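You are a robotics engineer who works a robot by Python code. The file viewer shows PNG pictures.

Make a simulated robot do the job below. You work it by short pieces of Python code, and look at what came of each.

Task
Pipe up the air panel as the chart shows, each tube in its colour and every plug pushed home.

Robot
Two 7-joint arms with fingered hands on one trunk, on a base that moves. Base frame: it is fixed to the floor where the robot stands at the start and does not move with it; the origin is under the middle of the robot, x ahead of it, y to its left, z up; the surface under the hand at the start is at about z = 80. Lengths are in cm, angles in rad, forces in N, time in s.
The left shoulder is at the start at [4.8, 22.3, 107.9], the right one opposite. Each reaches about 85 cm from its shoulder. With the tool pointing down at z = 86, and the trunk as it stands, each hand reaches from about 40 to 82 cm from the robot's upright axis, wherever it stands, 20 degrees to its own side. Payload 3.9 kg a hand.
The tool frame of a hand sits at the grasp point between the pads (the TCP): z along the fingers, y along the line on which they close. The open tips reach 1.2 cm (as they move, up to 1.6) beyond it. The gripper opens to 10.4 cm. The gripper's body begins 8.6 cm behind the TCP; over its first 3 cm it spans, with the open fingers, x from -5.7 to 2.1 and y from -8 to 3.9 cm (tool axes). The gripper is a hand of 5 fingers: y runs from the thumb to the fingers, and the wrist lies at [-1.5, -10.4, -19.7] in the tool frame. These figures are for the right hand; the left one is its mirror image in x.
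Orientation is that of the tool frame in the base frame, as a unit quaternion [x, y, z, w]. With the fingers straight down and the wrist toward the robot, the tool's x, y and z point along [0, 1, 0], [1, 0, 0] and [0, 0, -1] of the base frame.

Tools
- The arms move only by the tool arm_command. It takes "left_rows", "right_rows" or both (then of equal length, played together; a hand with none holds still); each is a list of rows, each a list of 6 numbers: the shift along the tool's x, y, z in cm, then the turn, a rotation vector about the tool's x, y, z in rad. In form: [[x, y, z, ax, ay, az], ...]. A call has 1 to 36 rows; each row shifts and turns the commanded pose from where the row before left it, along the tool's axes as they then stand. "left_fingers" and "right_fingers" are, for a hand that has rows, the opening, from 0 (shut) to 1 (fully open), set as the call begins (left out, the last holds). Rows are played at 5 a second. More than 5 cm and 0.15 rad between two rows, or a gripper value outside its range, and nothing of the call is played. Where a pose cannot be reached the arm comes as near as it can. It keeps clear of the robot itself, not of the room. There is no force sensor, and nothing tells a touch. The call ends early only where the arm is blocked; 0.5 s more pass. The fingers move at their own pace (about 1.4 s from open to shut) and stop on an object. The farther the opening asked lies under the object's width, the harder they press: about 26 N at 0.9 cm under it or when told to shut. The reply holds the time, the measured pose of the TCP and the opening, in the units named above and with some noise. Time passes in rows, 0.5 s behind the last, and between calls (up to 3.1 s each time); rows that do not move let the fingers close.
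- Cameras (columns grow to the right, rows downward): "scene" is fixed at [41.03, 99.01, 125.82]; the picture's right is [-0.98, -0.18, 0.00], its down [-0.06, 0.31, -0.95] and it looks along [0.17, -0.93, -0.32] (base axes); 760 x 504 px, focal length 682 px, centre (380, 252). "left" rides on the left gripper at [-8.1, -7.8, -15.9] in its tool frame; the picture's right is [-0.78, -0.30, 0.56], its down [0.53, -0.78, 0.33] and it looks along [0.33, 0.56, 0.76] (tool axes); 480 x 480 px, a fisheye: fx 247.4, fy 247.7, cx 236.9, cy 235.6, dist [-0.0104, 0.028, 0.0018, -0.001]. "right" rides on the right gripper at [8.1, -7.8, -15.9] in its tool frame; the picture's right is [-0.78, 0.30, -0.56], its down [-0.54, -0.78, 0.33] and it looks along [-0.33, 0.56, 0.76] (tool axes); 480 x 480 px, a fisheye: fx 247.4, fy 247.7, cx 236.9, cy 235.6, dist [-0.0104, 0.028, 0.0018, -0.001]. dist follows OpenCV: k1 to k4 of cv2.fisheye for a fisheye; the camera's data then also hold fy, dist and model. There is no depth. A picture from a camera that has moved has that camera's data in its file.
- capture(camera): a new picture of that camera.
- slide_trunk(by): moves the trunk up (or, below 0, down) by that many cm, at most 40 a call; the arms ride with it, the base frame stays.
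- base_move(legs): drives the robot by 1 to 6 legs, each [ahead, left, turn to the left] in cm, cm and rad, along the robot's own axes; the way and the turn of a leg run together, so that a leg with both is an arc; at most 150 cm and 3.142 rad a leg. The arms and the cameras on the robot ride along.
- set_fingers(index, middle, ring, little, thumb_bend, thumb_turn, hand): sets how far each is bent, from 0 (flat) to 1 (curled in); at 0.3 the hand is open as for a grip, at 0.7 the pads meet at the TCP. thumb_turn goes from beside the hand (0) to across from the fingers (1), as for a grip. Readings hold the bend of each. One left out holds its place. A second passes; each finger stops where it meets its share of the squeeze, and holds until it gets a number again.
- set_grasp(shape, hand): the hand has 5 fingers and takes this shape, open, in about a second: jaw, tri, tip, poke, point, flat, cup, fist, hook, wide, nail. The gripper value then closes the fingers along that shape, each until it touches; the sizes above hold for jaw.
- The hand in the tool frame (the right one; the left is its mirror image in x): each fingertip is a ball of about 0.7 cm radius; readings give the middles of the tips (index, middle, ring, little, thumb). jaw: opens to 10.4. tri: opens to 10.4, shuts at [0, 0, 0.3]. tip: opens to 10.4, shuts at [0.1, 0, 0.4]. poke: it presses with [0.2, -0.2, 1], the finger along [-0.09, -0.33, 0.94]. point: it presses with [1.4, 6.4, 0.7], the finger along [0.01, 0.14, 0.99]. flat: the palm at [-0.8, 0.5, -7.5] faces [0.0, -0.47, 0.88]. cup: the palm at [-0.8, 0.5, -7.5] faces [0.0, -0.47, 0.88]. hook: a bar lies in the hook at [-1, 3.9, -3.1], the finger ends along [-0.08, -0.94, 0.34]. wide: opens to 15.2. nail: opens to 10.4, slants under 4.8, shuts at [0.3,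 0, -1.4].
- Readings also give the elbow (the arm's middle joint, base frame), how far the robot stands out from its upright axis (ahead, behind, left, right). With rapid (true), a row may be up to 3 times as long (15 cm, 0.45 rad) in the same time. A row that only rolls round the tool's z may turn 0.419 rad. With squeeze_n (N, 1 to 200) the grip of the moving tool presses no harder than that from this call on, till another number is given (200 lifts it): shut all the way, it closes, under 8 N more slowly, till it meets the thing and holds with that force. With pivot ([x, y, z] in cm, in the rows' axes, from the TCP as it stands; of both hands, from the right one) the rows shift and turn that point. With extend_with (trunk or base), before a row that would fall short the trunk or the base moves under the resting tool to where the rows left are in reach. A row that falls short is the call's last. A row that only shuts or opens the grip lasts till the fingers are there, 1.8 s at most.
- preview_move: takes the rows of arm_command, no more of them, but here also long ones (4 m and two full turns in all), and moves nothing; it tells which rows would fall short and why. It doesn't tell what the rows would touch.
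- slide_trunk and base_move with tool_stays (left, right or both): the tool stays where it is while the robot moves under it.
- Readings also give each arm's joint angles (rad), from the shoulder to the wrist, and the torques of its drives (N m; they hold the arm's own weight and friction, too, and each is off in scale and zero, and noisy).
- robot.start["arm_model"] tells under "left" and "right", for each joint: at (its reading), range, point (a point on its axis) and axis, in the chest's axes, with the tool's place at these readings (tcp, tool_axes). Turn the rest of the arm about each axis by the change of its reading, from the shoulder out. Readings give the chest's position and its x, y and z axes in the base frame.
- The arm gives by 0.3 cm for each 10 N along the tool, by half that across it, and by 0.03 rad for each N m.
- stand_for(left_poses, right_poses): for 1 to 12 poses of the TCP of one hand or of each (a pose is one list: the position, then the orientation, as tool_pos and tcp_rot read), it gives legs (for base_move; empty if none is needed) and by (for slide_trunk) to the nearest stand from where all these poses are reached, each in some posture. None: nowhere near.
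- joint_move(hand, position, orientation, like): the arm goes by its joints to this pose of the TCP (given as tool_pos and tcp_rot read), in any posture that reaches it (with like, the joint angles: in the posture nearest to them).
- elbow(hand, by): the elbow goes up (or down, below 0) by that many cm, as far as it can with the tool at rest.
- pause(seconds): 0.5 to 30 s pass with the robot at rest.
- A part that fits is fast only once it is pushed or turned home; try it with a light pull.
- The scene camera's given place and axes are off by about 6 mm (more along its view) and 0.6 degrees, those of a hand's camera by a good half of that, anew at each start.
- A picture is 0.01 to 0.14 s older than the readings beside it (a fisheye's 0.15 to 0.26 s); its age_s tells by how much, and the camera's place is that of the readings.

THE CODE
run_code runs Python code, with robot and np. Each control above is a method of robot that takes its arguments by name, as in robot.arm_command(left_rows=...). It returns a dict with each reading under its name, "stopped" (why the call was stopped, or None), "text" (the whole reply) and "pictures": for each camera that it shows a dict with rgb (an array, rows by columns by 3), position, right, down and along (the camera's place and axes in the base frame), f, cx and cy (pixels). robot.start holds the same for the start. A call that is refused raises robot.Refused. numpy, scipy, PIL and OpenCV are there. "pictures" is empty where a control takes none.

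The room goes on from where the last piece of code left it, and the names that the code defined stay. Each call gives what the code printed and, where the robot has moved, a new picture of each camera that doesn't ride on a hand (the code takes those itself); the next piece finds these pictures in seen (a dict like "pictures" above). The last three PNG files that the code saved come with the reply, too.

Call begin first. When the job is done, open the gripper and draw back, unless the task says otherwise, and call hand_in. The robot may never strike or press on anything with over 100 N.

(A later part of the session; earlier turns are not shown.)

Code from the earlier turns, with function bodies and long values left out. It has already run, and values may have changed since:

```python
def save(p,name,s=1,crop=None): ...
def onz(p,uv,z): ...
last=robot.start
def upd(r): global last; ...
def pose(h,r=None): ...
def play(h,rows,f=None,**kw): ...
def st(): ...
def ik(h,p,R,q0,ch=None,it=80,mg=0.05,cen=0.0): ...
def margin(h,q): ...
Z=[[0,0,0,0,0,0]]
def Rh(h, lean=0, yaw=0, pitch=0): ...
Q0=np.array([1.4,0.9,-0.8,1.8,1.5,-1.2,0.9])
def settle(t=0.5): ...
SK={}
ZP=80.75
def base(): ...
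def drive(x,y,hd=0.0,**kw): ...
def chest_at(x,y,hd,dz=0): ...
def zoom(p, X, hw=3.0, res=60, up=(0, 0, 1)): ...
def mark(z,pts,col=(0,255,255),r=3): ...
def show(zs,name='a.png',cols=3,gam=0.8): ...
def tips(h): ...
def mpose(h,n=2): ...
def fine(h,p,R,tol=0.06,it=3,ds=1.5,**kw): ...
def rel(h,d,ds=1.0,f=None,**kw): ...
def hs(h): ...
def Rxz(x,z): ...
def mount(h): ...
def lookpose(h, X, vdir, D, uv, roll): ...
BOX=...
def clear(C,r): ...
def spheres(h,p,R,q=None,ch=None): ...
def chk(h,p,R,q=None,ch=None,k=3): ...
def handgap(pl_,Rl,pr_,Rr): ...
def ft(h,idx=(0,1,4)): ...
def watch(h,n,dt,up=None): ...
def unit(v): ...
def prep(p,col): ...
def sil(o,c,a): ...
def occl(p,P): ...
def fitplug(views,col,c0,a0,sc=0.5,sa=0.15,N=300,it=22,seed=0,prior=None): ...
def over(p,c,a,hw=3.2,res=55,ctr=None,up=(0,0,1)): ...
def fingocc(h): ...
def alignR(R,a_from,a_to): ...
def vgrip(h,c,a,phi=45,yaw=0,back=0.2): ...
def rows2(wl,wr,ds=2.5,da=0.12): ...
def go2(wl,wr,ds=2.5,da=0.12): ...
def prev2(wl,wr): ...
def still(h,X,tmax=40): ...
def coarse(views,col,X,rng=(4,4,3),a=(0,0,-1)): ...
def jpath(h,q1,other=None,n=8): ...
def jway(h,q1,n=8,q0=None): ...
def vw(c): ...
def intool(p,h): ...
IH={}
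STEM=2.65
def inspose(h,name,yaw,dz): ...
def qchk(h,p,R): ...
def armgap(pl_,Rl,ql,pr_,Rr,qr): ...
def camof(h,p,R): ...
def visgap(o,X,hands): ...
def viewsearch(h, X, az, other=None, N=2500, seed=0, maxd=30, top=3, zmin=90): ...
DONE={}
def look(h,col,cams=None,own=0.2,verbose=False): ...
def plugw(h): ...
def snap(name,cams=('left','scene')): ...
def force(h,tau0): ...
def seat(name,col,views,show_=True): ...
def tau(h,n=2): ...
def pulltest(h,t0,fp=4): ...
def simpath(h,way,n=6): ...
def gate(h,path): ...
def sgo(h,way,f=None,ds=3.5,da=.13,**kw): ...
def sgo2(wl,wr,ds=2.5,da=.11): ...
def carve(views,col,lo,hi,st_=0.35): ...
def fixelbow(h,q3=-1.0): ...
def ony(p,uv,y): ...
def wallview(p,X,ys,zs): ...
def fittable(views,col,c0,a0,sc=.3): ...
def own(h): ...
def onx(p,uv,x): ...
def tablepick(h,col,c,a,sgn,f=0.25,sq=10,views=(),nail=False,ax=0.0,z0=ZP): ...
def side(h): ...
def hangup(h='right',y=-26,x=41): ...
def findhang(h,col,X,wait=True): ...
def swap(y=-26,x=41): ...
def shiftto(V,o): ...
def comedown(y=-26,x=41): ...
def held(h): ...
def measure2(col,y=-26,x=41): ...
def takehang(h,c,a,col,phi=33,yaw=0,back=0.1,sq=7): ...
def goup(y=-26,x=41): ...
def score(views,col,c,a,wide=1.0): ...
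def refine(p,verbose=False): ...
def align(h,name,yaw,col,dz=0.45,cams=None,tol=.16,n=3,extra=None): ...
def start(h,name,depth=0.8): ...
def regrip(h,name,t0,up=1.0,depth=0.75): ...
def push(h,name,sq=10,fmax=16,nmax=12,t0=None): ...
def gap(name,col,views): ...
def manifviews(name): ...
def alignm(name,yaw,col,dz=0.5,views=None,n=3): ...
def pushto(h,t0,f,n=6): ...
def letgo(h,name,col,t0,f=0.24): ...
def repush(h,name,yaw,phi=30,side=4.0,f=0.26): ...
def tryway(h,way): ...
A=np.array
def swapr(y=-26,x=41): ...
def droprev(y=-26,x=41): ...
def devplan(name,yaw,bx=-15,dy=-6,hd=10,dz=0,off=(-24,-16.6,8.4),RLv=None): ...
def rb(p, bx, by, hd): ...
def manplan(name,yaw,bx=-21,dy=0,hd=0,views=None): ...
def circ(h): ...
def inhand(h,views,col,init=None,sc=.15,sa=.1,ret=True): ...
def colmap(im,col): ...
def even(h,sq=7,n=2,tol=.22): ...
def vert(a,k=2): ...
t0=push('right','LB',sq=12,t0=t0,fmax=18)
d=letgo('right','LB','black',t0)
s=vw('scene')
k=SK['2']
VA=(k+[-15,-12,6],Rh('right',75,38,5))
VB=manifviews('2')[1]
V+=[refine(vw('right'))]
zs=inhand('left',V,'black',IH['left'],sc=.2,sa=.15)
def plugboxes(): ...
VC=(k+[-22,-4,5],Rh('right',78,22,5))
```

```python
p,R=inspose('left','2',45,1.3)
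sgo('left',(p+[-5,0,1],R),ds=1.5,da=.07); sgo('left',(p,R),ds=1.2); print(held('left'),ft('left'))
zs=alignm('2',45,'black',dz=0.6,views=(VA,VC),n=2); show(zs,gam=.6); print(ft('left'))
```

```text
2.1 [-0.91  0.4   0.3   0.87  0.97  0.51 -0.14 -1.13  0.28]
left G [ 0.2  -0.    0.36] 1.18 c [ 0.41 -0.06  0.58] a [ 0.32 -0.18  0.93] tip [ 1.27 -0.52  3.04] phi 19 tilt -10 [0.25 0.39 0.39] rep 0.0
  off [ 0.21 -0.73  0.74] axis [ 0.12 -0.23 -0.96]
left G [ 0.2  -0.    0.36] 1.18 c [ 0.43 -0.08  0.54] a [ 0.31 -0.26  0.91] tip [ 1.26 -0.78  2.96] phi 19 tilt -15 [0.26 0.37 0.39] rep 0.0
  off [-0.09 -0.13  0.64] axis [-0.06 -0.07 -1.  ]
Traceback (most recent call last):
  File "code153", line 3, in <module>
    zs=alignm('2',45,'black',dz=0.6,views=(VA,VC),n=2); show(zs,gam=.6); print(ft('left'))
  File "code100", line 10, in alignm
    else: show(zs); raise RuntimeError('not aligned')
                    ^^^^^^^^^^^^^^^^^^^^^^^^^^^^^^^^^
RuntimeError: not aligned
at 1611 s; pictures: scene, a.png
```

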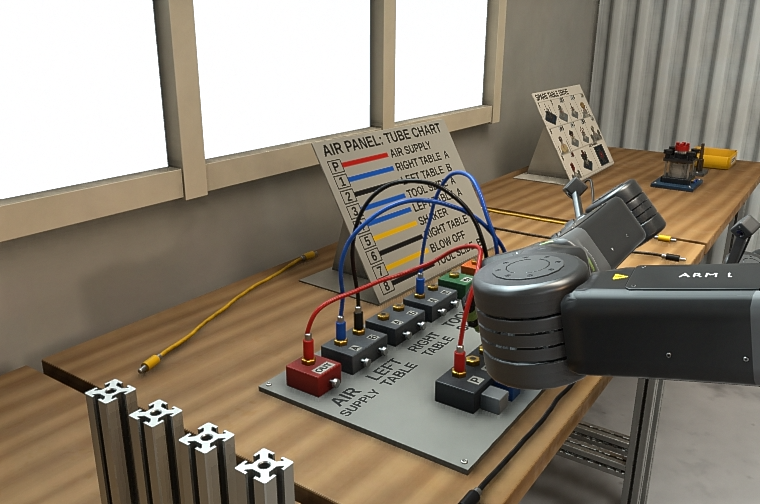

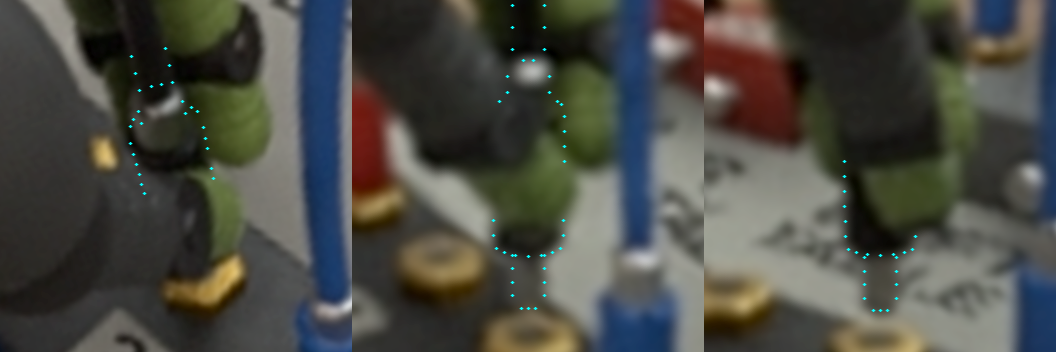

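```python
c,a=IH['left']; tp=c+STEM*a; a=unit([.31,-.22,.92]); IH['left']=(tp-STEM*a,a)
w=inspose('left','2',45,0.35); sgo('left',w,ds=1,da=.05); fine('left',*w,it=2,tol=.08)
V=[refine(vw('right'))]; sgo('right',VA if np.linalg.norm(pose('right')[0]-VA[0])>2 else VC); settle(); V+=[refine(vw('right'))]
p,R=pose('left'); c,a=IH['left']; cw,aw=p+R@c,R@a
zs=[mark(over(v,cw,aw,hw=2.2,res=80,ctr=SK['2']+[0,0,1]),[SK['2']],(255,0,0),2) for v in V]; show(zs,gam=.6); print(plugw('left')[0]-SK['2'],aw,ft('left'),[np.degrees(np.arctan2(*(v['position']-k)[1::-1])).round() for v in V])
```

```text
[ 0.03 -0.05  0.39] [ 0.  0. -1.] [-0.91  0.4   0.3   0.87  0.97  0.51 -0.14 -1.13  0.28] [np.float64(-142.0), np.float64(-118.0)]
at 1616 s; pictures: scene, a.png
```

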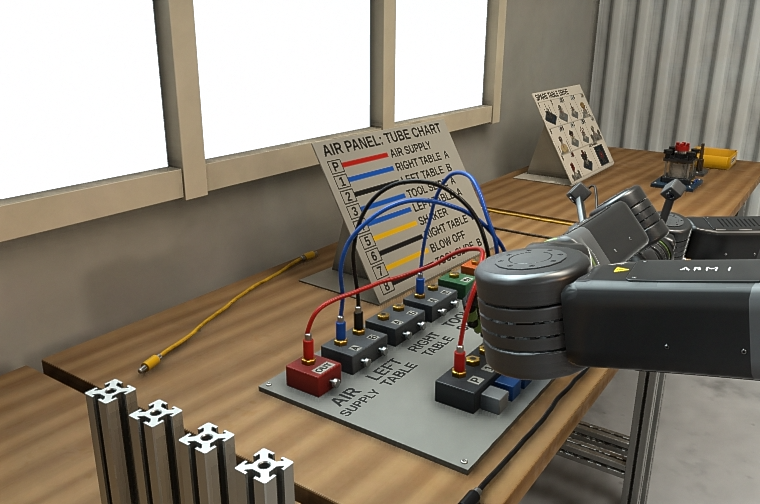

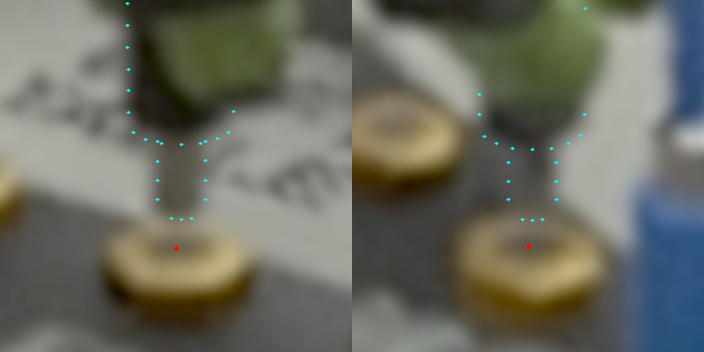

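```python
t0=start('left','2',0.7)
t0=push('left','2',sq=10,t0=t0); print(ft('left'))
V=[refine(vw('right'))]; sgo('right',VC); settle(); V+=[refine(vw('right'))]; show([mark(zoom(v,SK['2']+[0,0,1],2.2,80),[SK['2']],(255,0,0),2) for v in V],gam=.6)
```

```text
0 tip [ 0.05  0.09 -0.07] F [ 0.9  0.1 -0.6] [-0.91  0.4   0.3   0.87  0.97  0.51 -0.14 -1.13  0.28]
1 tip [ 0.06  0.   -0.23] F [-0.9  0.8  2.1] [-0.91  0.4   0.3   0.87  0.97  0.51 -0.14 -1.13  0.28]
2 tip [-0.02  0.   -0.46] F [-1.4 -0.8  3.8] [-0.81  0.42  0.24  0.83  0.99  0.53 -0.14 -1.13  0.28]
3 tip [ 0.04 -0.02 -0.85] F [-0.4 -0.9  5.3] [-0.81  0.42  0.24  0.83  0.99  0.53 -0.14 -1.13  0.28]
 cmd -0.35 tip [-0.05 -0.12 -0.76] F [-0.6 -0.2  9. ] [ 0.32  0.99 -1.  ]
 cmd -0.70 tip [-0.    0.02 -1.11] F [-1.  -1.2 12.5] [ 0.32  0.99 -0.98]
 cmd -0.90 tip [-0.13 -0.08 -1.29] F [-1.6  0.2  9.8] [ 0.32  0.99 -0.98]
 cmd -1.25 tip [-0.09 -0.11 -1.59] F [ 0.2 -0.1 13.9] [ 0.32  0.99 -0.98]
[-0.82  0.32  0.3   0.92  0.99  0.49 -0.2  -0.98  0.26]
at 1630 s; pictures: scene, a.png
```

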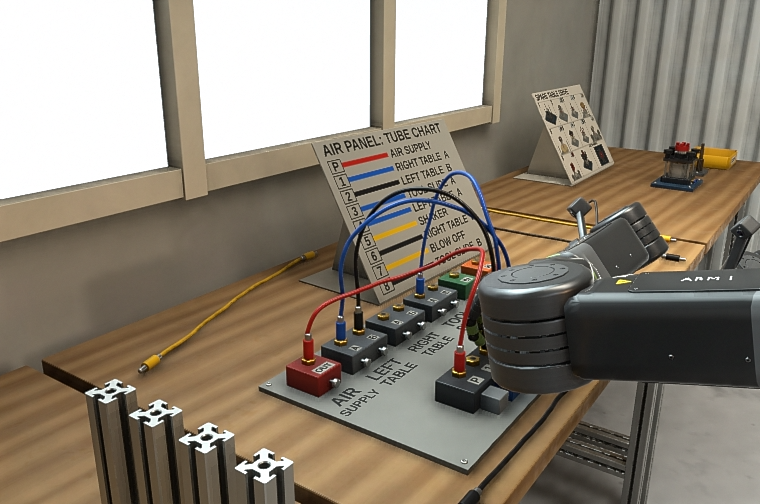

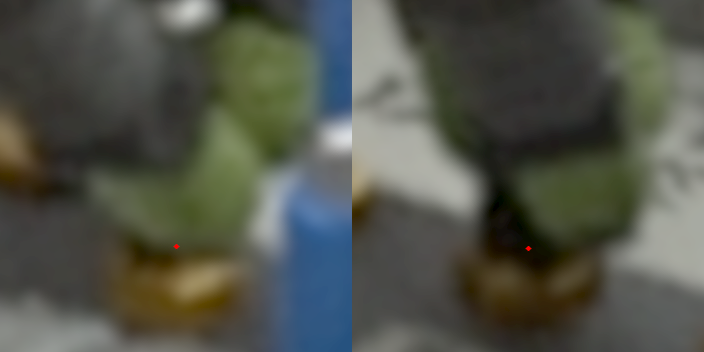

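```python
d=letgo('left','2','black',t0); plugboxes()
rel('left',[-2.5,0.3,1],1); rel('left',[-5,-0.5,2],1.5); settle(); v1=refine(vw('right'))
sgo('right',(A([24,2,103.]),Rh('right',55,25,10)))
sgo('left',(A([24,28,103.]),Rh('left',50,5,10)))
drive(-19,-18,0); st(); settle(); v3=vw('scene')
zs=gap('2','black',[v3])+gap('3','blue',[v3])+gap('P','red',[v3])+[zoom(v1,SK['2']+[0,-2,1],3.2,55)]; show(zs,cols=4,gam=.6)
```

```text
home [ 0.  -0.9 15.1] [-0.08 -0.11 -1.61]
pull [-1.9  0.5 -6.1] rose 0.30
again [ 2.  -0.  10.6] 0.12
left [ 26.01 -19.92 102.8 ] x [-0.06  0.64 -0.77] y [0.97 0.22 0.11] z [ 0.24 -0.74 -0.63] w 2.44 q [ 1.85  0.69 -1.61  2.35  0.62 -1.15  2.42] elb [ 11.36  23.43 114.02]
right [ 26.28 -46.12 103.24] x [-0.23  0.52  0.82] y [0.95 0.28 0.09] z [-0.18  0.81 -0.56] w 2.43 q [ 0.84  1.38 -0.52  1.76  2.35 -1.01  0.14] elb [ -8.58 -72.55 105.69]
base [-18.7  -17.75] 0.3 trunk [-21.6, 17.6] t 1649.5
2 gap 0.20 score 0.77
3 gap 0.24 score 0.78
P gap 0.14 score 0.78
at 1650 s; pictures: scene, a.png
```

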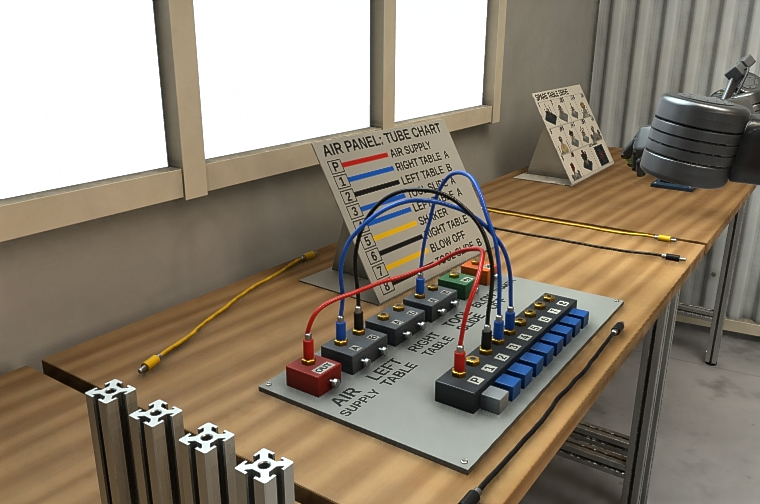

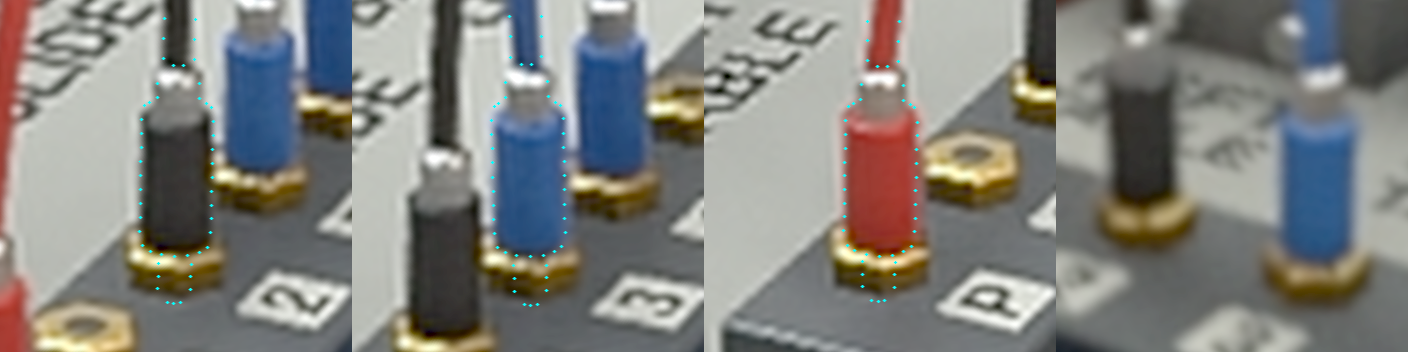

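```python
def scan(h,name,phi,yaws,cz=0.7,bx=-21,dy=0,hd=0,dz=0):
    s=1 if h=='right' else -1; a=A([-s*np.sin(np.radians(phi)),0,np.cos(np.radians(phi))]); old=IH[h]; IH[h]=(A([0,-.1,.38])+(cz-.38)*a,a)
    ch=chest_at(bx,SK[name][1]+dy,hd,dz)
    for yw in yaws:
        p,R=inspose(h,name,yw,-1.5); q,n=ik(h,p,R,Q0,ch=ch,cen=.4); print(h,name,phi,yw,q,round(n,3),chk(h,p,R,q,ch,k=3))
    IH[h]=old
scan('left','1',30,(-90,-75,-60,-45,-30,-15,0,45,60,70,80,90,105))
scan('left','1',15,(-30,-15,0,15,45,60,70,80,90))
scan('right','1',30,(-75,-60,0,15,30,45,60,75,90))
```

```text
left 1 30 -90 [ 1.42 -0.   -0.9   0.49  1.67 -1.75 -0.9 ] 0.0 [(-0.2, 'pP', 'tIP'), (0.0, 'p2', 'iDIP'), (1.9, 'manif', 'iDIP')]
left 1 30 -75 [ 1.32  0.19 -0.96  0.89  1.73 -1.53 -0.55] 0.0 [(-0.8, 'pP', 'tIP'), (0.3, 'p2', 'iDIP'), (1.9, 'manif', 'iDIP')]
left 1 30 -60 [ 1.24  0.33 -0.95  1.17  1.66 -1.33 -0.23] 0.0 [(-0.8, 'pP', 'tIP'), (0.9, 'p2', 'iDIP'), (1.9, 'manif', 'iDIP')]
left 1 30 -45 [ 1.19  0.43 -0.97  1.4   1.51 -1.16  0.12] 0.0 [(-0.1, 'pP', 'tIP'), (1.6, 'p2', 'iDIP'), (1.9, 'manif', 'iDIP')]
left 1 30 -30 [ 1.17  0.52 -1.03  1.59  1.3  -1.03  0.53] 0.0 [(0.7, 'pP', 'tIP'), (1.9, 'manif', 'iDIP'), (2.2, 'p2', 'iDIP')]
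left 1 30 -15 [ 1.16  0.56 -1.08  1.75  1.   -1.03  0.97] 0.0 [(0.0, 'pP', 'rDIP'), (1.9, 'manif', 'iDIP'), (2.8, 'p2', 'iDIP')]
left 1 30 0 [ 1.11  0.53 -1.07  1.86  0.71 -1.18  1.35] 0.0 [(-0.4, 'pP', 'rDIP'), (1.9, 'manif', 'iDIP'), (3.3, 'p2', 'iDIP')]
left 1 30 45 [ 0.87  0.11 -0.89  1.87 -0.06 -1.87  1.78] 0.0 [(-0.4, 'pP', 'mPIP'), (1.9, 'manif', 'iDIP'), (2.2, 'p2', 'tIP')]
left 1 30 60 [ 1.36  0.2  -1.44  1.76  0.48 -1.96  2.54] 0.0 [(-0.4, 'pP', 'mPIP'), (1.4, 'p2', 'tIP'), (1.9, 'manif', 'iDIP')]
left 1 30 70 [ 1.54  0.12 -1.63  1.66  0.73 -1.96  2.83] 0.0 [(0.0, 'pP', 'iDIP'), (0.9, 'p2', 'tIP'), (1.9, 'manif', 'iDIP')]
left 1 30 80 [ 1.61  0.05 -1.69  1.52  0.88 -1.96  2.95] 0.04 [(0.0, 'pP', 'iDIP'), (0.3, 'p2', 'tIP'), (1.9, 'manif', 'iDIP')]
left 1 30 90 [ 1.63 -0.05 -1.71  1.29  0.98 -1.96  2.95] 0.122 [(-0.2, 'p2', 'tIP'), (0.0, 'pP', 'iDIP'), (1.9, 'manif', 'iDIP')]
left 1 30 105 [ 0.7  -0.35 -0.57  1.4  -0.87 -1.96  2.19] 0.281 [(-0.8, 'p2', 'tIP'), (0.3, 'pP', 'iDIP'), (1.9, 'manif', 'iDIP')]
left 1 15 -30 [ 1.3   0.5  -1.18  1.67  1.09 -1.12  0.66] 0.0 [(1.2, 'pP', 'tIP'), (1.9, 'manif', 'iDIP'), (1.9, 'p2', 'iDIP')]
left 1 15 -15 [ 1.31  0.49 -1.23  1.76  0.88 -1.21  1.05] 0.0 [(0.7, 'pP', 'rDIP'), (2.0, 'manif', 'iDIP'), (2.5, 'p2', 'iDIP')]
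left 1 15 0 [ 1.32  0.45 -1.27  1.81  0.72 -1.37  1.37] 0.0 [(0.6, 'pP', 'rDIP'), (2.0, 'manif', 'iDIP'), (3.0, 'p2', 'iDIP')]
left 1 15 15 [ 1.35  0.38 -1.31  1.81  0.63 -1.55  1.66] 0.0 [(0.6, 'pP', 'rDIP'), (2.0, 'manif', 'iDIP'), (3.1, 'p2', 'tIP')]
left 1 15 45 [ 1.43  0.21 -1.41  1.68  0.65 -1.88  2.16] 0.0 [(0.2, 'pP', 'mPIP'), (1.6, 'p2', 'tIP'), (1.9, 'manif', 'iDIP')]
left 1 15 60 [ 1.55  0.12 -1.55  1.56  0.84 -1.94  2.47] 0.0 [(0.2, 'pP', 'mPIP'), (0.9, 'p2', 'tIP'), (1.9, 'manif', 'iDIP')]
left 1 15 70 [ 1.61  0.06 -1.62  1.46  0.97 -1.96  2.64] 0.0 [(0.2, 'pP', 'iDIP'), (0.3, 'p2', 'tIP'), (1.9, 'manif', 'iDIP')]
left 1 15 80 [ 1.67 -0.01 -1.7   1.35  1.13 -1.96  2.79] 0.0 [(-0.2, 'p2', 'tIP'), (0.1, 'pP', 'iDIP'), (1.9, 'manif', 'iDIP')]
left 1 15 90 [ 1.72 -0.08 -1.77  1.23  1.27 -1.96  2.91] 0.0 [(-0.6, 'p2', 'tIP'), (0.0, 'pP', 'iDIP'), (1.9, 'manif', 'iDIP')]
right 1 30 -75 [ 1.59  0.08 -1.68  1.6   0.83 -1.96  2.93] 0.0 [(0.0, 'p2', 'iDIP'), (0.5, 'pP', 'tIP'), (1.9, 'manif', 'iDIP')]
right 1 30 -60 [ 1.35  0.19 -1.42  1.76  0.46 -1.96  2.52] 0.0 [(-0.3, 'p2', 'mPIP'), (1.3, 'pP', 'tIP'), (1.9, 'manif', 'iDIP')]
right 1 30 0 [ 1.11  0.52 -1.07  1.85  0.71 -1.18  1.34] 0.0 [(-0.4, 'p2', 'rDIP'), (0.2, 'p3', 'lDIP'), (1.9, 'manif', 'iDIP')]
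right 1 30 15 [ 1.16  0.55 -1.08  1.74  1.01 -1.03  0.96] 0.0 [(-0.1, 'p2', 'rDIP'), (0.8, 'p3', 'lDIP'), (1.9, 'manif', 'iDIP')]
right 1 30 30 [ 1.17  0.51 -1.03  1.58  1.3  -1.03  0.52] 0.0 [(0.7, 'p2', 'mDIP'), (1.9, 'manif', 'iDIP'), (2.3, 'p3', 'lDIP')]
right 1 30 45 [ 1.19  0.42 -0.97  1.39  1.52 -1.16  0.11] 0.0 [(0.0, 'p2', 'tIP'), (1.6, 'pP', 'iDIP'), (1.9, 'manif', 'iDIP')]
right 1 30 60 [ 1.24  0.32 -0.95  1.16  1.66 -1.34 -0.24] 0.0 [(-0.8, 'p2', 'tIP'), (1.0, 'pP', 'iDIP'), (1.9, 'manif', 'iDIP')]
right 1 30 75 [ 1.32  0.18 -0.96  0.87  1.73 -1.53 -0.56] 0.0 [(-0.8, 'p2', 'tIP'), (0.4, 'pP', 'iDIP'), (1.9, 'manif', 'iDIP')]
right 1 30 90 [ 1.43 -0.03 -0.89  0.46  1.65 -1.76 -0.92] 0.0 [(-0.4, 'p2', 'tIP'), (0.0, 'pP', 'iDIP'), (1.9, 'manif', 'iDIP')]
at 1650 s; pictures: none, as the robot has not moved
```

```python
print(fixelbow('left'))
upd(robot.set_grasp(shape='nail',hand='right')); play('right',Z,0.22); play('left',Z,0.36)
sgo('left',(A([33,-11,108.]),Rh('left',55,5,12)))
sgo('right',[(A([27,-41,98.]),Rh('right',25,60,0)),(A([25,-37,91.]),Rh('right',0,90,0))]); settle()
vr=vw('right'); vl=vw('left'); print(A(last['right_joint angles']))
c,a,sc=fittable([vr,vl],'black',[24.5,-36.6,ZP],unit([-1,0,0])); print(c,a,sc)
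zs=tablepick('right','black',c,a,+1,f=0.22,sq=8,views=[vr,vl],nail=True,ax=0.15); show(zs,gam=.6)
```

```text
[ 1.44  0.63 -1.17  2.35  0.61 -1.36  2.12]
[ 1.13  0.89 -0.77  1.83  1.77 -1.51 -0.75]
[ 23.87 -37.39  80.75] [-1.   -0.05  0.  ] [0.64 0.73]
plug [ 23.84 -37.34  80.77] [-1.   -0.04  0.01] [0.58 0.72 0.55 0.29]
 z 79.31 [-0.7 -0.9  2.7] [ 0.33  1.88 -1.47 -0.98 -0.41 -4.71  0.16 -1.88 -1.51]
held 0.83 [ 0.39  1.13 -1.4  -0.94 -0.18 -5.94  0.22 -1.33 -1.49]
at 1676 s; pictures: scene, a.png
```

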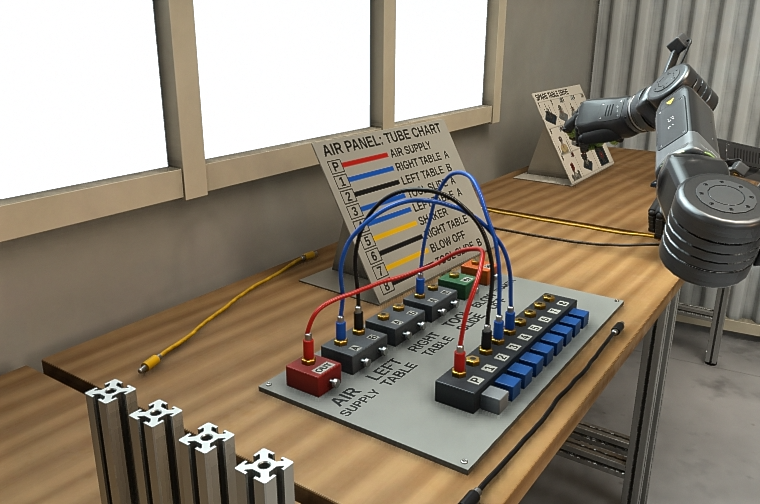

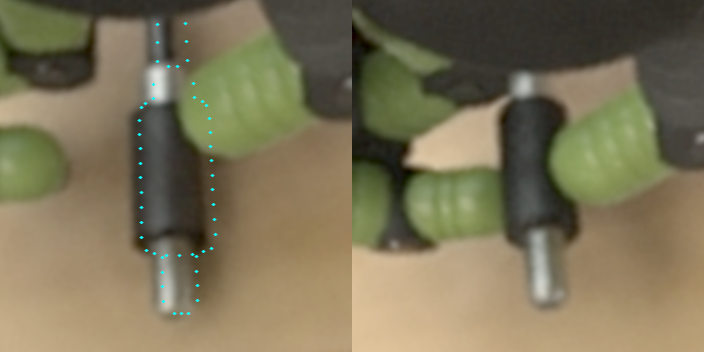

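```python
def lift1():
    sgo('right',(pose('right')[0]+[2,1.5,7],Rh('right',5,78)),ds=1.5,da=.07); print(held('right'))
    for w in ((A([32,-32,103.]),Rh('right',25,45)),(A([37,-29,124.]),Rh('right',55,5,10)),(A([41,-26,145.]),Rh('right',80,-30,10))):
        sgo('right',w,ds=1.8,da=.08); print(held('right'))
lift1()
c,a,V=findhang('left','black',[41,-26,95]); zs=[over(p,c,a) for p in V]; show(zs,gam=.6)
assert min(float(score([p],'black',c[None],a[None])[0]) for p in V)>0.3
zs+=takehang('left',c,vert(a),'black',back=0.2); even('left',tol=.18); print(held('left'),held('right'))
zs.append(zoom(vw('scene'),pose('left')[0],5,35.2)); show(zs,gam=.6)
```

```text
2.46
2.45
2.35
2.35
off by 0.44 cm 0.009 rad
still (5, 0.034)
coarse [ 40.   -27.25  95.25] 0.93
fit [ 40.18 -27.63  95.13] [ 0.09 -0.12 -0.99] [0.56 0.43 0.06] 2.41
Traceback (most recent call last):
  File "code159", line 7, in <module>
    assert min(float(score([p],'black',c[None],a[None])[0]) for p in V)>0.3
           ^^^^^^^^^^^^^^^^^^^^^^^^^^^^^^^^^^^^^^^^^^^^^^^^^^^^^^^^^^^^^^^^
AssertionError
at 1698 s; pictures: scene, a.png
```

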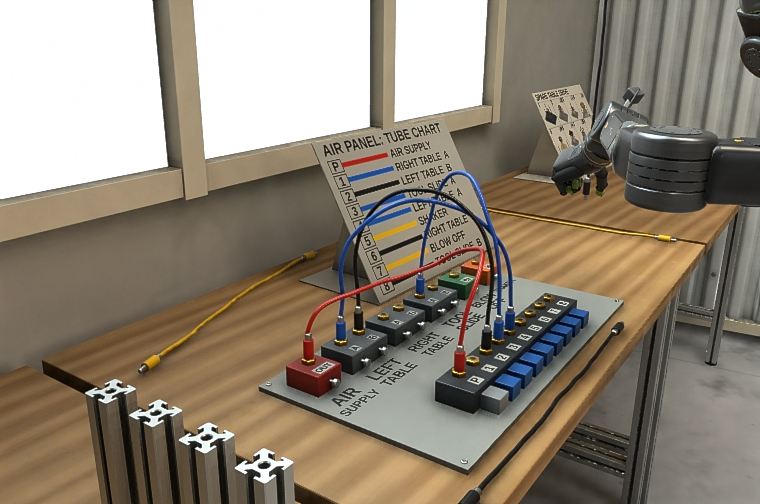

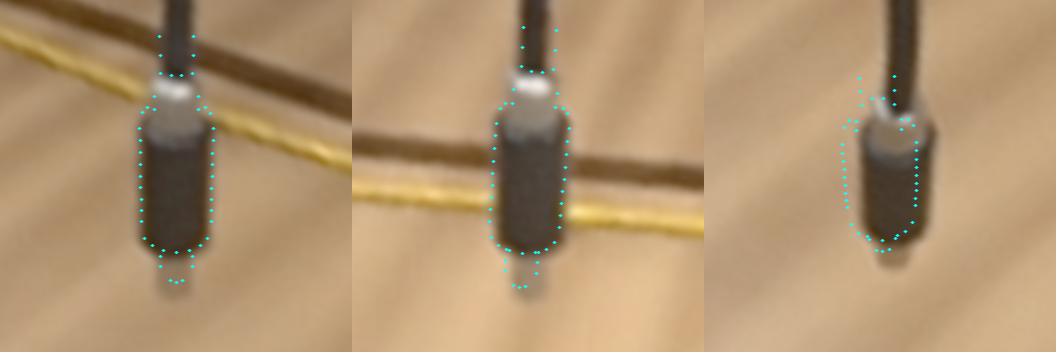

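```python
zs=takehang('left',c+[-.1,0,0],vert(a),'black',back=0.2); even('left',tol=.18); print(held('left'),held('right'))
zs.append(zoom(vw('scene'),pose('left')[0],5,35.2)); show(zs,gam=.6)
```

```text
servo [-0.21  0.07  0.22] [0.54]
 servo [-0.11  0.15  0.26] [0.57]
 servo [-0.27  0.17 -0.09] [0.54]
 servo [ 0.18 -0.22 -0.03] [0.56]
held left 0.76 [-0.89  0.58  0.28  0.93  1.17  0.38  0.   -1.25  0.24]
 even [-0.89  0.58  0.28  0.93  1.17  0.38  0.   -1.25  0.24]
 even [-0.81  1.2   0.37  0.93  1.06  0.41 -0.01 -1.1   0.33]
2.3 2.49
at 1719 s; pictures: scene, a.png
```

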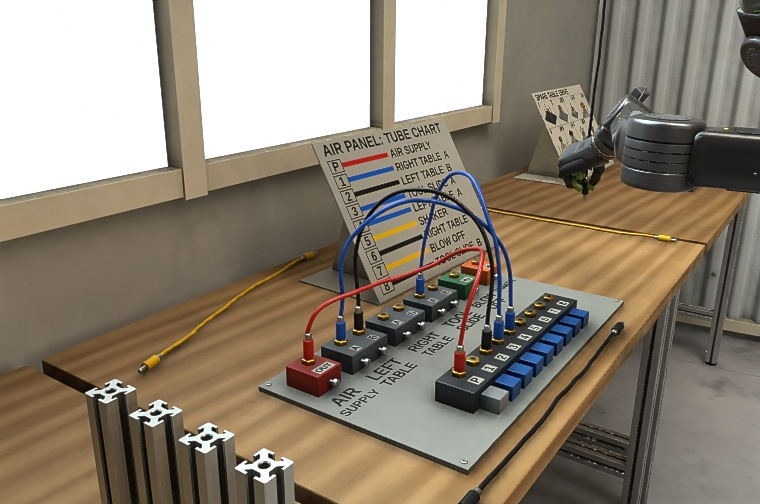

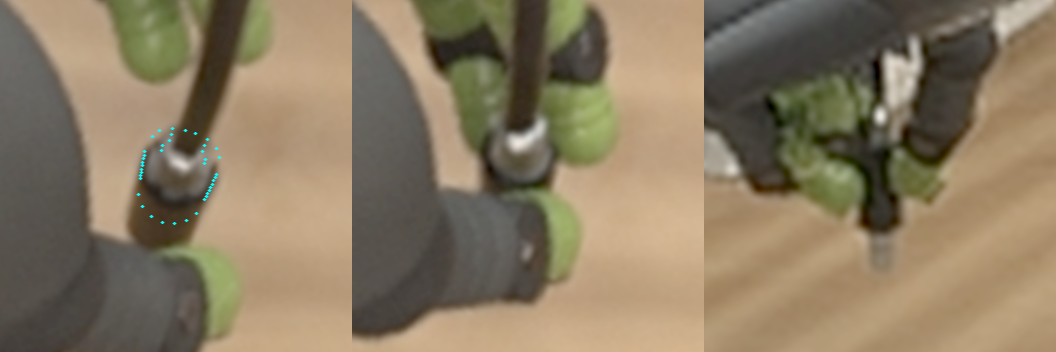

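```python
def second(col):
    swap(); print(ft('left'))
    c,a,V=findhang('right',col,[40.5,-16,96]); zs=[over(p,c,a) for p in V]; show(zs,'b.png',gam=.6)
    assert np.sort([float(score([p],col,c[None],a[None])[0]) for p in V])[1]>0.3
    zs+=takehang('right',c,vert(a),col,back=0.1); even('right'); print(held('left'),held('right'))
    zs.append(zoom(vw('scene'),pose('right')[0],5,35.2)); show(zs,'b.png',gam=.6)
    comedown()
    zs=measure2(col); show(zs,gam=.6); print(ft('left'),ft('right'))
second('black')
```

```text
2.27 2.28 [ 1.35  0.71 -1.16  1.77  0.13 -0.2   1.68]
2.27 2.28 [ 2.17  0.73 -1.75  1.65  0.12 -0.12  1.29]
2.32 2.24 [ 2.57  0.37 -2.01  1.22 -0.29  0.1   0.74]
Traceback (most recent call last):
  File "code161", line 9, in <module>
    second('black')
    ~~~~~~^^^^^^^^^
  File "code161", line 2, in second
    swap(); print(ft('left'))
    ~~~~^^
  File "code87", line 11, in swap
    upd(robot.set_grasp(shape='tri',hand='right')); play('right',Z,0.36); held('left')
                                                                          ~~~~^^^^^^^^
  File "code90", line 4, in held
    if d<1.6: raise RuntimeError('%s may have lost its plug: %s'%(h,ft(h)))
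              ^^^^^^^^^^^^^^^^^^^^^^^^^^^^^^^^^^^^^^^^^^^^^^^^^^^^^^^^^^^^^
RuntimeError: left may have lost its plug: [-0.96  0.42  0.38  0.95  0.41  0.39 -0.02 -0.32  0.36]
at 1739 s; pictures: scene
```

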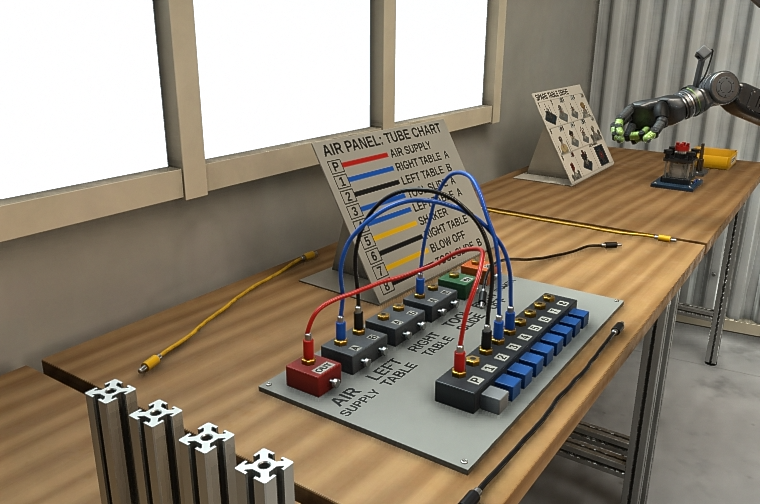

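```python
play('left',Z,0.36)
sgo('left',(A([44,-6,134.]),pose('left')[1]))
pL,RLt=A([33,-5,110.]),Rh('left',45,0,5); q1,n=ik('left',pL,RLt,Q0,cen=.5); sgo('left',jway('left',q1),ds=3,da=.12); print(fixelbow('left'))
sgo('right',(A([34,-26,104.]),Rh('right',45,10,5))); settle()
vr=vw('right'); vl=vw('left'); save(vr,'a.png',2); save(vl,'b.png',2); save(vw('scene'),'c.png',4,(420,200,680,340))
```

```text
[ 1.55  0.98 -0.96  1.97  1.39 -1.09  1.31]
at 1753 s; pictures: scene, a.png, b.png, c.png
```

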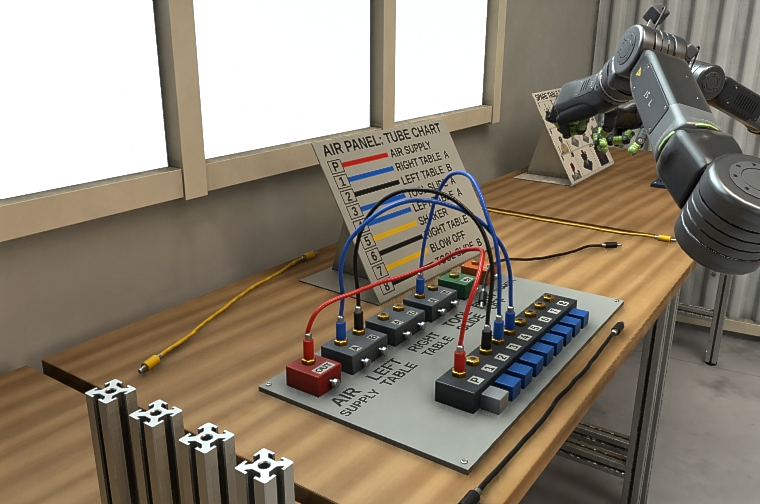

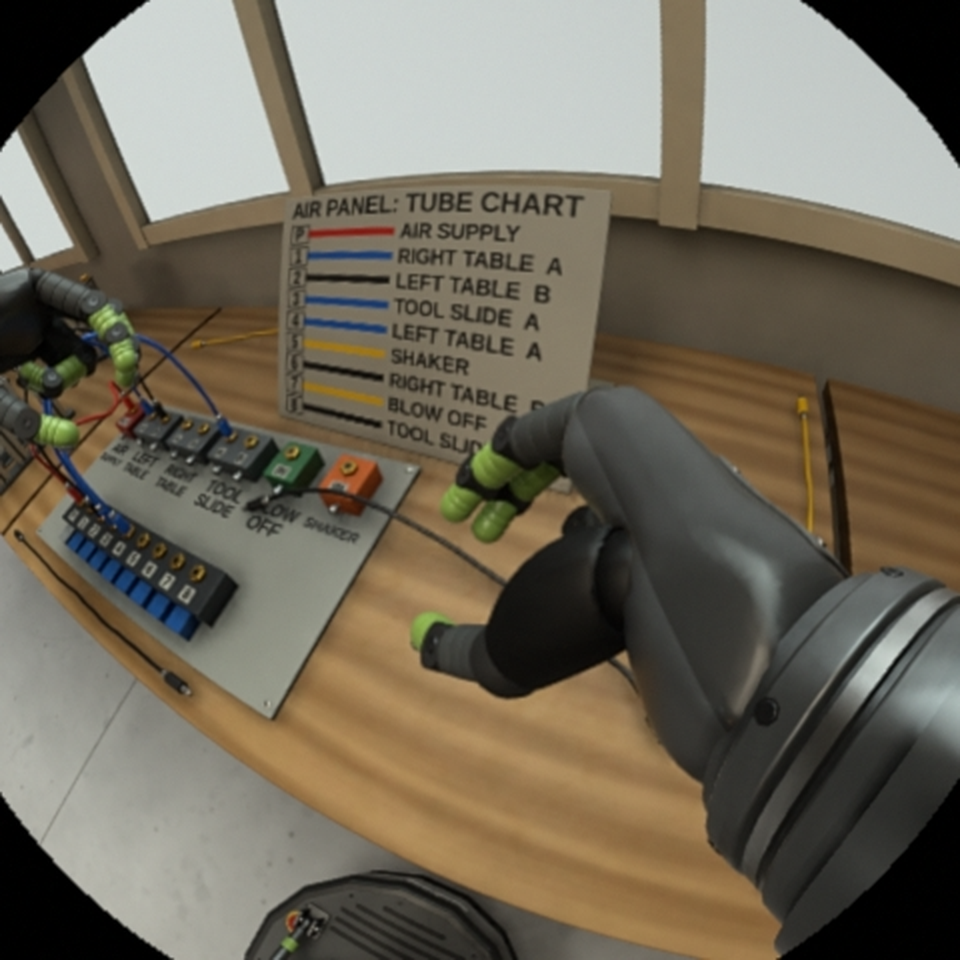

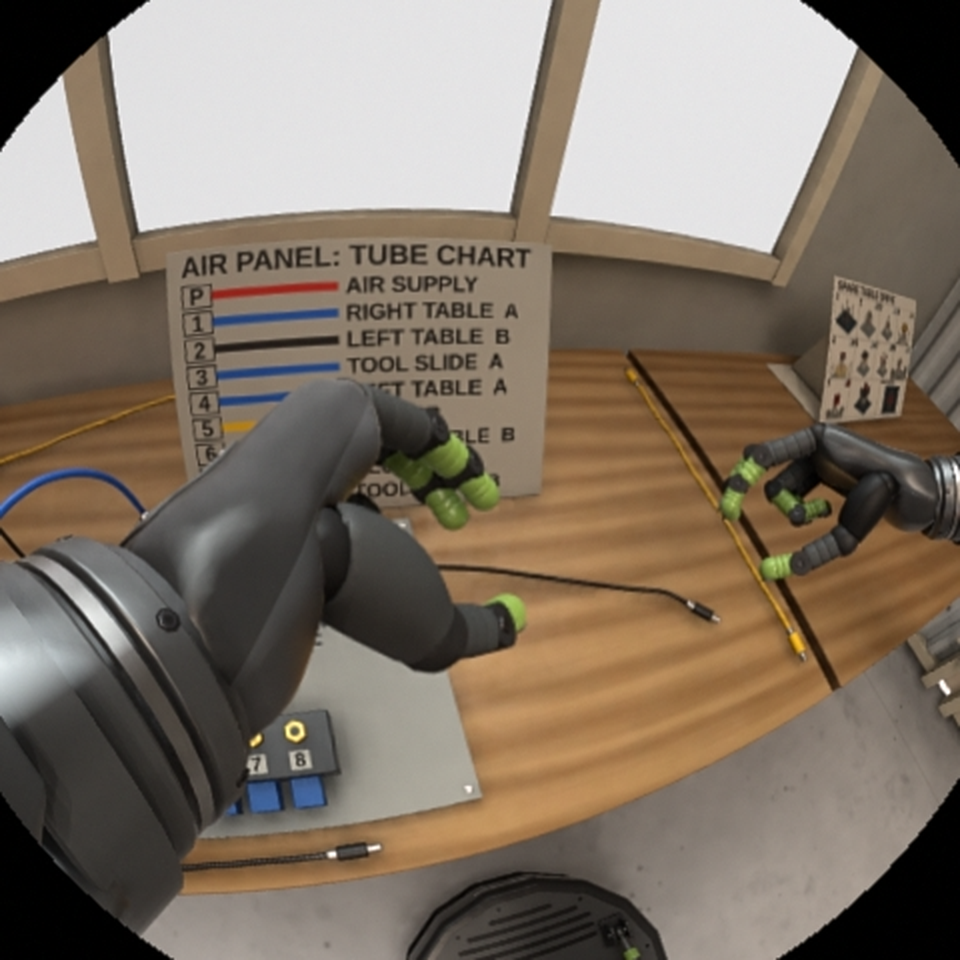

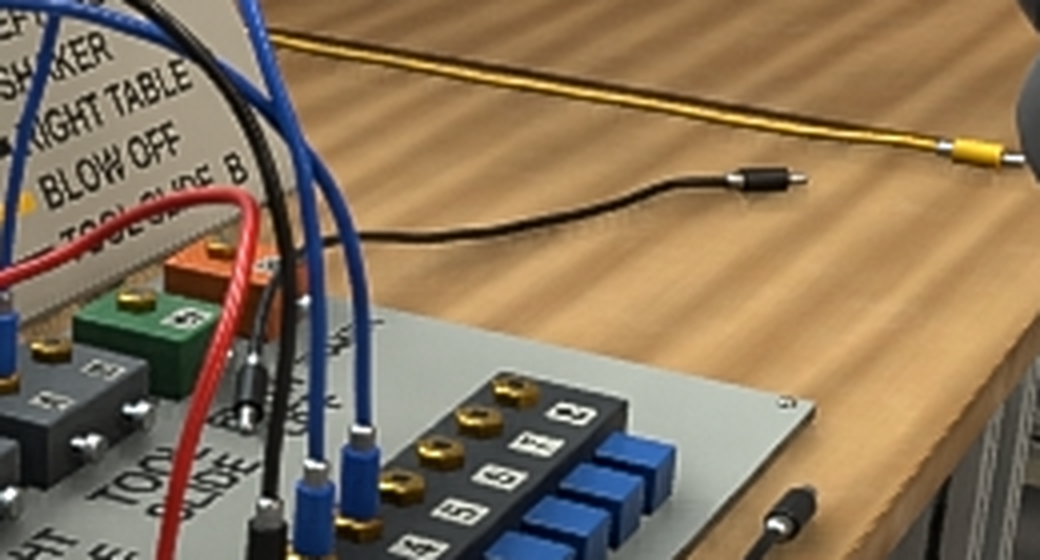

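```python
sc_=vw('scene')
X=onz(vl,(702/2,610/2),ZP) if 'onz' in globals() else None; print(X)
X2=onz(vl,(716/2,621/2),ZP); X1=onz(vl,(690/2,603/2),ZP); a=unit(X2-X1)
c,a,sc=fittable([vl,sc_],'black',X,a,.5); print(c,a,sc); show([over(p,c,a) for p in (vl,sc_)],gam=.6)
for sg in (1,-1):
  Rp=Rxz(sg*a*[1,1,0],[0,0,-1])
  for b in ((-17,-18,0),(-17,-10,-15),(-20,-5,-20),(-15,-35,20),(-12,-45,30)):
    ch=chest_at(*b); q,n=ik('right',c+[0,0,-1.5],Rp,Q0,ch=ch,cen=.4); print(sg,b,q,round(n,3),round(margin('right',q),2))
```

```text
[ 36.97 -37.97  80.75]
[ 37.   -37.72  80.78] [-0.69 -0.72  0.  ] [0.48 0.19]
1 (-17, -18, 0) [ 1.36  0.41 -1.15  0.8   1.75 -1.84 -1.98] 0.0 0.17
1 (-17, -10, -15) [ 1.54 -0.11 -1.12  0.08  1.45 -1.92 -2.53] 0.546 0.05
1 (-20, -5, -20) [ 2.06  0.7  -2.13  1.91  2.65 -1.15 -2.06] 1.632 0.21
1 (-15, -35, 20) [ 1.18  0.73 -1.07  1.36  1.83 -1.57 -1.48] 0.0 0.43
1 (-12, -45, 30) [ 1.11  0.78 -1.03  1.55  1.78 -1.44 -1.23] 0.0 0.57
-1 (-17, -18, 0) [ 1.27  0.61 -1.35  1.75  0.61 -1.77  1.78] 0.0 0.24
-1 (-17, -10, -15) [ 1.27  0.42 -1.29  1.52  0.54 -1.6   1.49] 0.0 0.4
-1 (-20, -5, -20) [ 1.28  0.3  -1.23  1.25  0.52 -1.46  1.29] 0.0 0.55
-1 (-15, -35, 20) [ 1.43  0.62 -1.59  1.87  0.86 -1.93  2.31] 0.0 0.08
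-1 (-12, -45, 30) [ 1.54  0.52 -1.73  1.84  1.07 -1.94  2.59] 0.0 0.06
at 1753 s; pictures: a.png
```

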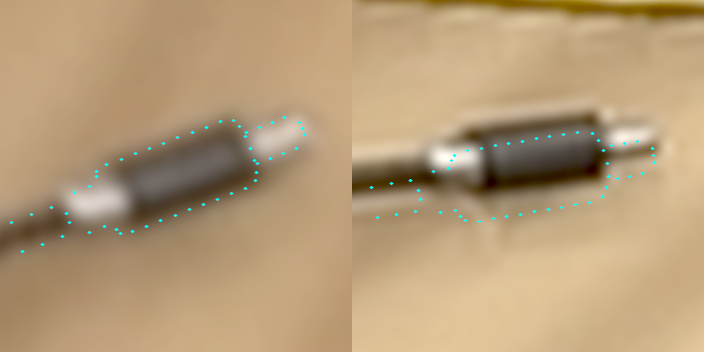

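```python
upd(robot.set_grasp(shape='nail',hand='right')); play('right',Z,0.22)
sgo('left',(A([29,0,120.]),Rh('left',55,-5,15)))
sgo('right',[(A([37,-36,96.]),Rh('right',15,-15,0)),(A([37,-37.7,90.]),Rh('right',0,-44,0))]); settle()
vr=vw('right'); print(A(last['right_joint angles']))
c,a,sc=fittable([vr,vl],'black',c,a); print(c,a,sc)
zs=tablepick('right','black',c,a,-1,f=0.22,sq=8,views=[vr,vl],nail=True,ax=0.0); show(zs,gam=.6)
```

```text
[ 1.52  0.62 -1.35  1.75  0.82 -1.86  1.73]
[ 36.96 -37.73  80.76] [-0.7  -0.72 -0.  ] [0.5  0.47]
plug [ 36.99 -37.69  80.76] [-0.7  -0.71 -0.  ] [0.48 0.48 0.21 0.36]
 z 79.21 [-1.  -0.1  3.2] [ 0.22  1.73 -1.42 -0.89 -0.42 -4.72  0.17 -1.91 -1.5 ]
held 0.86 [ 0.32  1.12 -1.36 -0.85 -0.43 -5.79  0.19 -1.27 -1.49]
at 1776 s; pictures: scene, a.png
```

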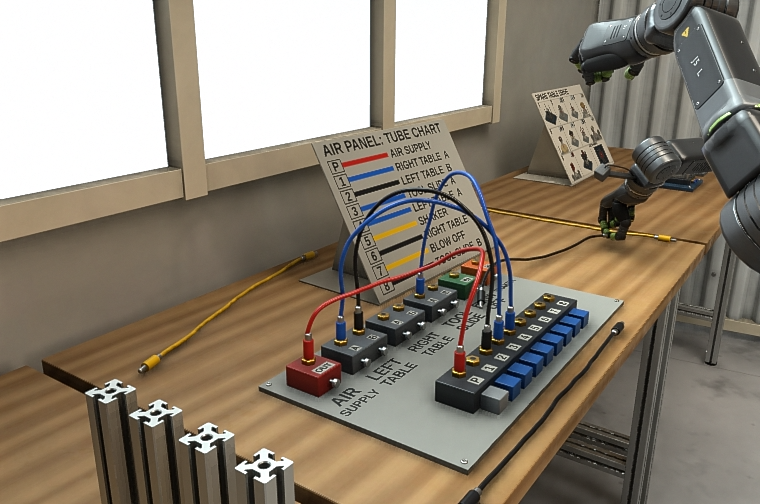

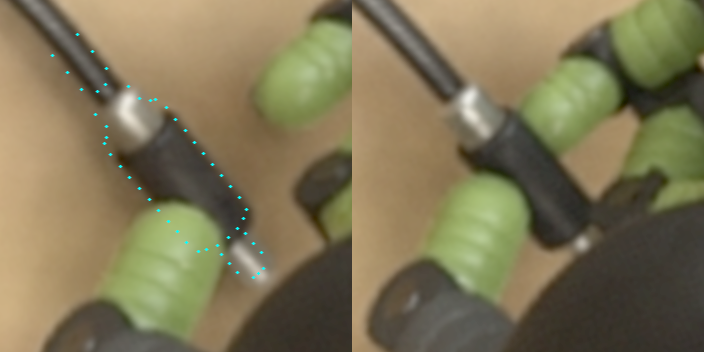

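```python
sgo('left',(A([29,12,121.]),Rh('left',55,-5,15)))
for w in [(A([38,-34,97.]),Rh('right',-10,-25,20)),(A([40,-24,114.]),Rh('right',-30,-8,42)),(A([42,-15,127.]),Rh('right',-50,8,55)),(A([42,-15,143.]),Rh('right',-70,18,60)),(A([41,-28,145.]),Rh('right',-78,20,60))]:
    sgo('right',w,ds=1.6,da=.06); print(held('right'),end=' ')
sgo('left',(A([33,-9,108.]),Rh('left',55,5,12)))
c,a,V=findhang('left','black',[40.5,-26.5,95]); zs=[over(p,c,a) for p in V]; show(zs,gam=.6)
assert np.sort([float(score([p],'black',c[None],a[None])[0]) for p in V])[1]>0.3
zs+=takehang('left',c,vert(a),'black',back=0.35); even('left',tol=.22); print(held('left'),held('right'))
zs.append(zoom(vw('scene'),pose('left')[0],5,35.2)); show(zs,gam=.6)
```

```text
off by 0.41 cm 0.004 rad
2.53 2.53 2.53 2.53 2.53 still (12, 0.03)
coarse [ 39.75 -28.5   94.75] 0.92
fit [ 39.61 -28.25  95.13] [ 0.07 -0.12 -0.99] [0.55 0.41 0.39] 2.44
 servo [-0.71  0.35  0.38] [0.53]
 servo [ 0.35  0.22 -0.14] [0.54]
 servo [-0.05 -0.3   0.04] [0.57]
held left 0.62 [-0.92  0.61  0.32  0.81  0.99  0.38 -0.11 -1.31  0.26]
 even [-0.92  0.61  0.32  0.81  0.99  0.38 -0.11 -1.31  0.26]
 even [-0.8   0.4   0.26  0.95  0.95  0.31 -0.06 -1.33  0.2 ]
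 even [-0.87  0.74  0.44  0.89  0.78  0.39  0.02 -1.46  0.3 ]
2.24 2.48
at 1835 s; pictures: scene, a.png
```

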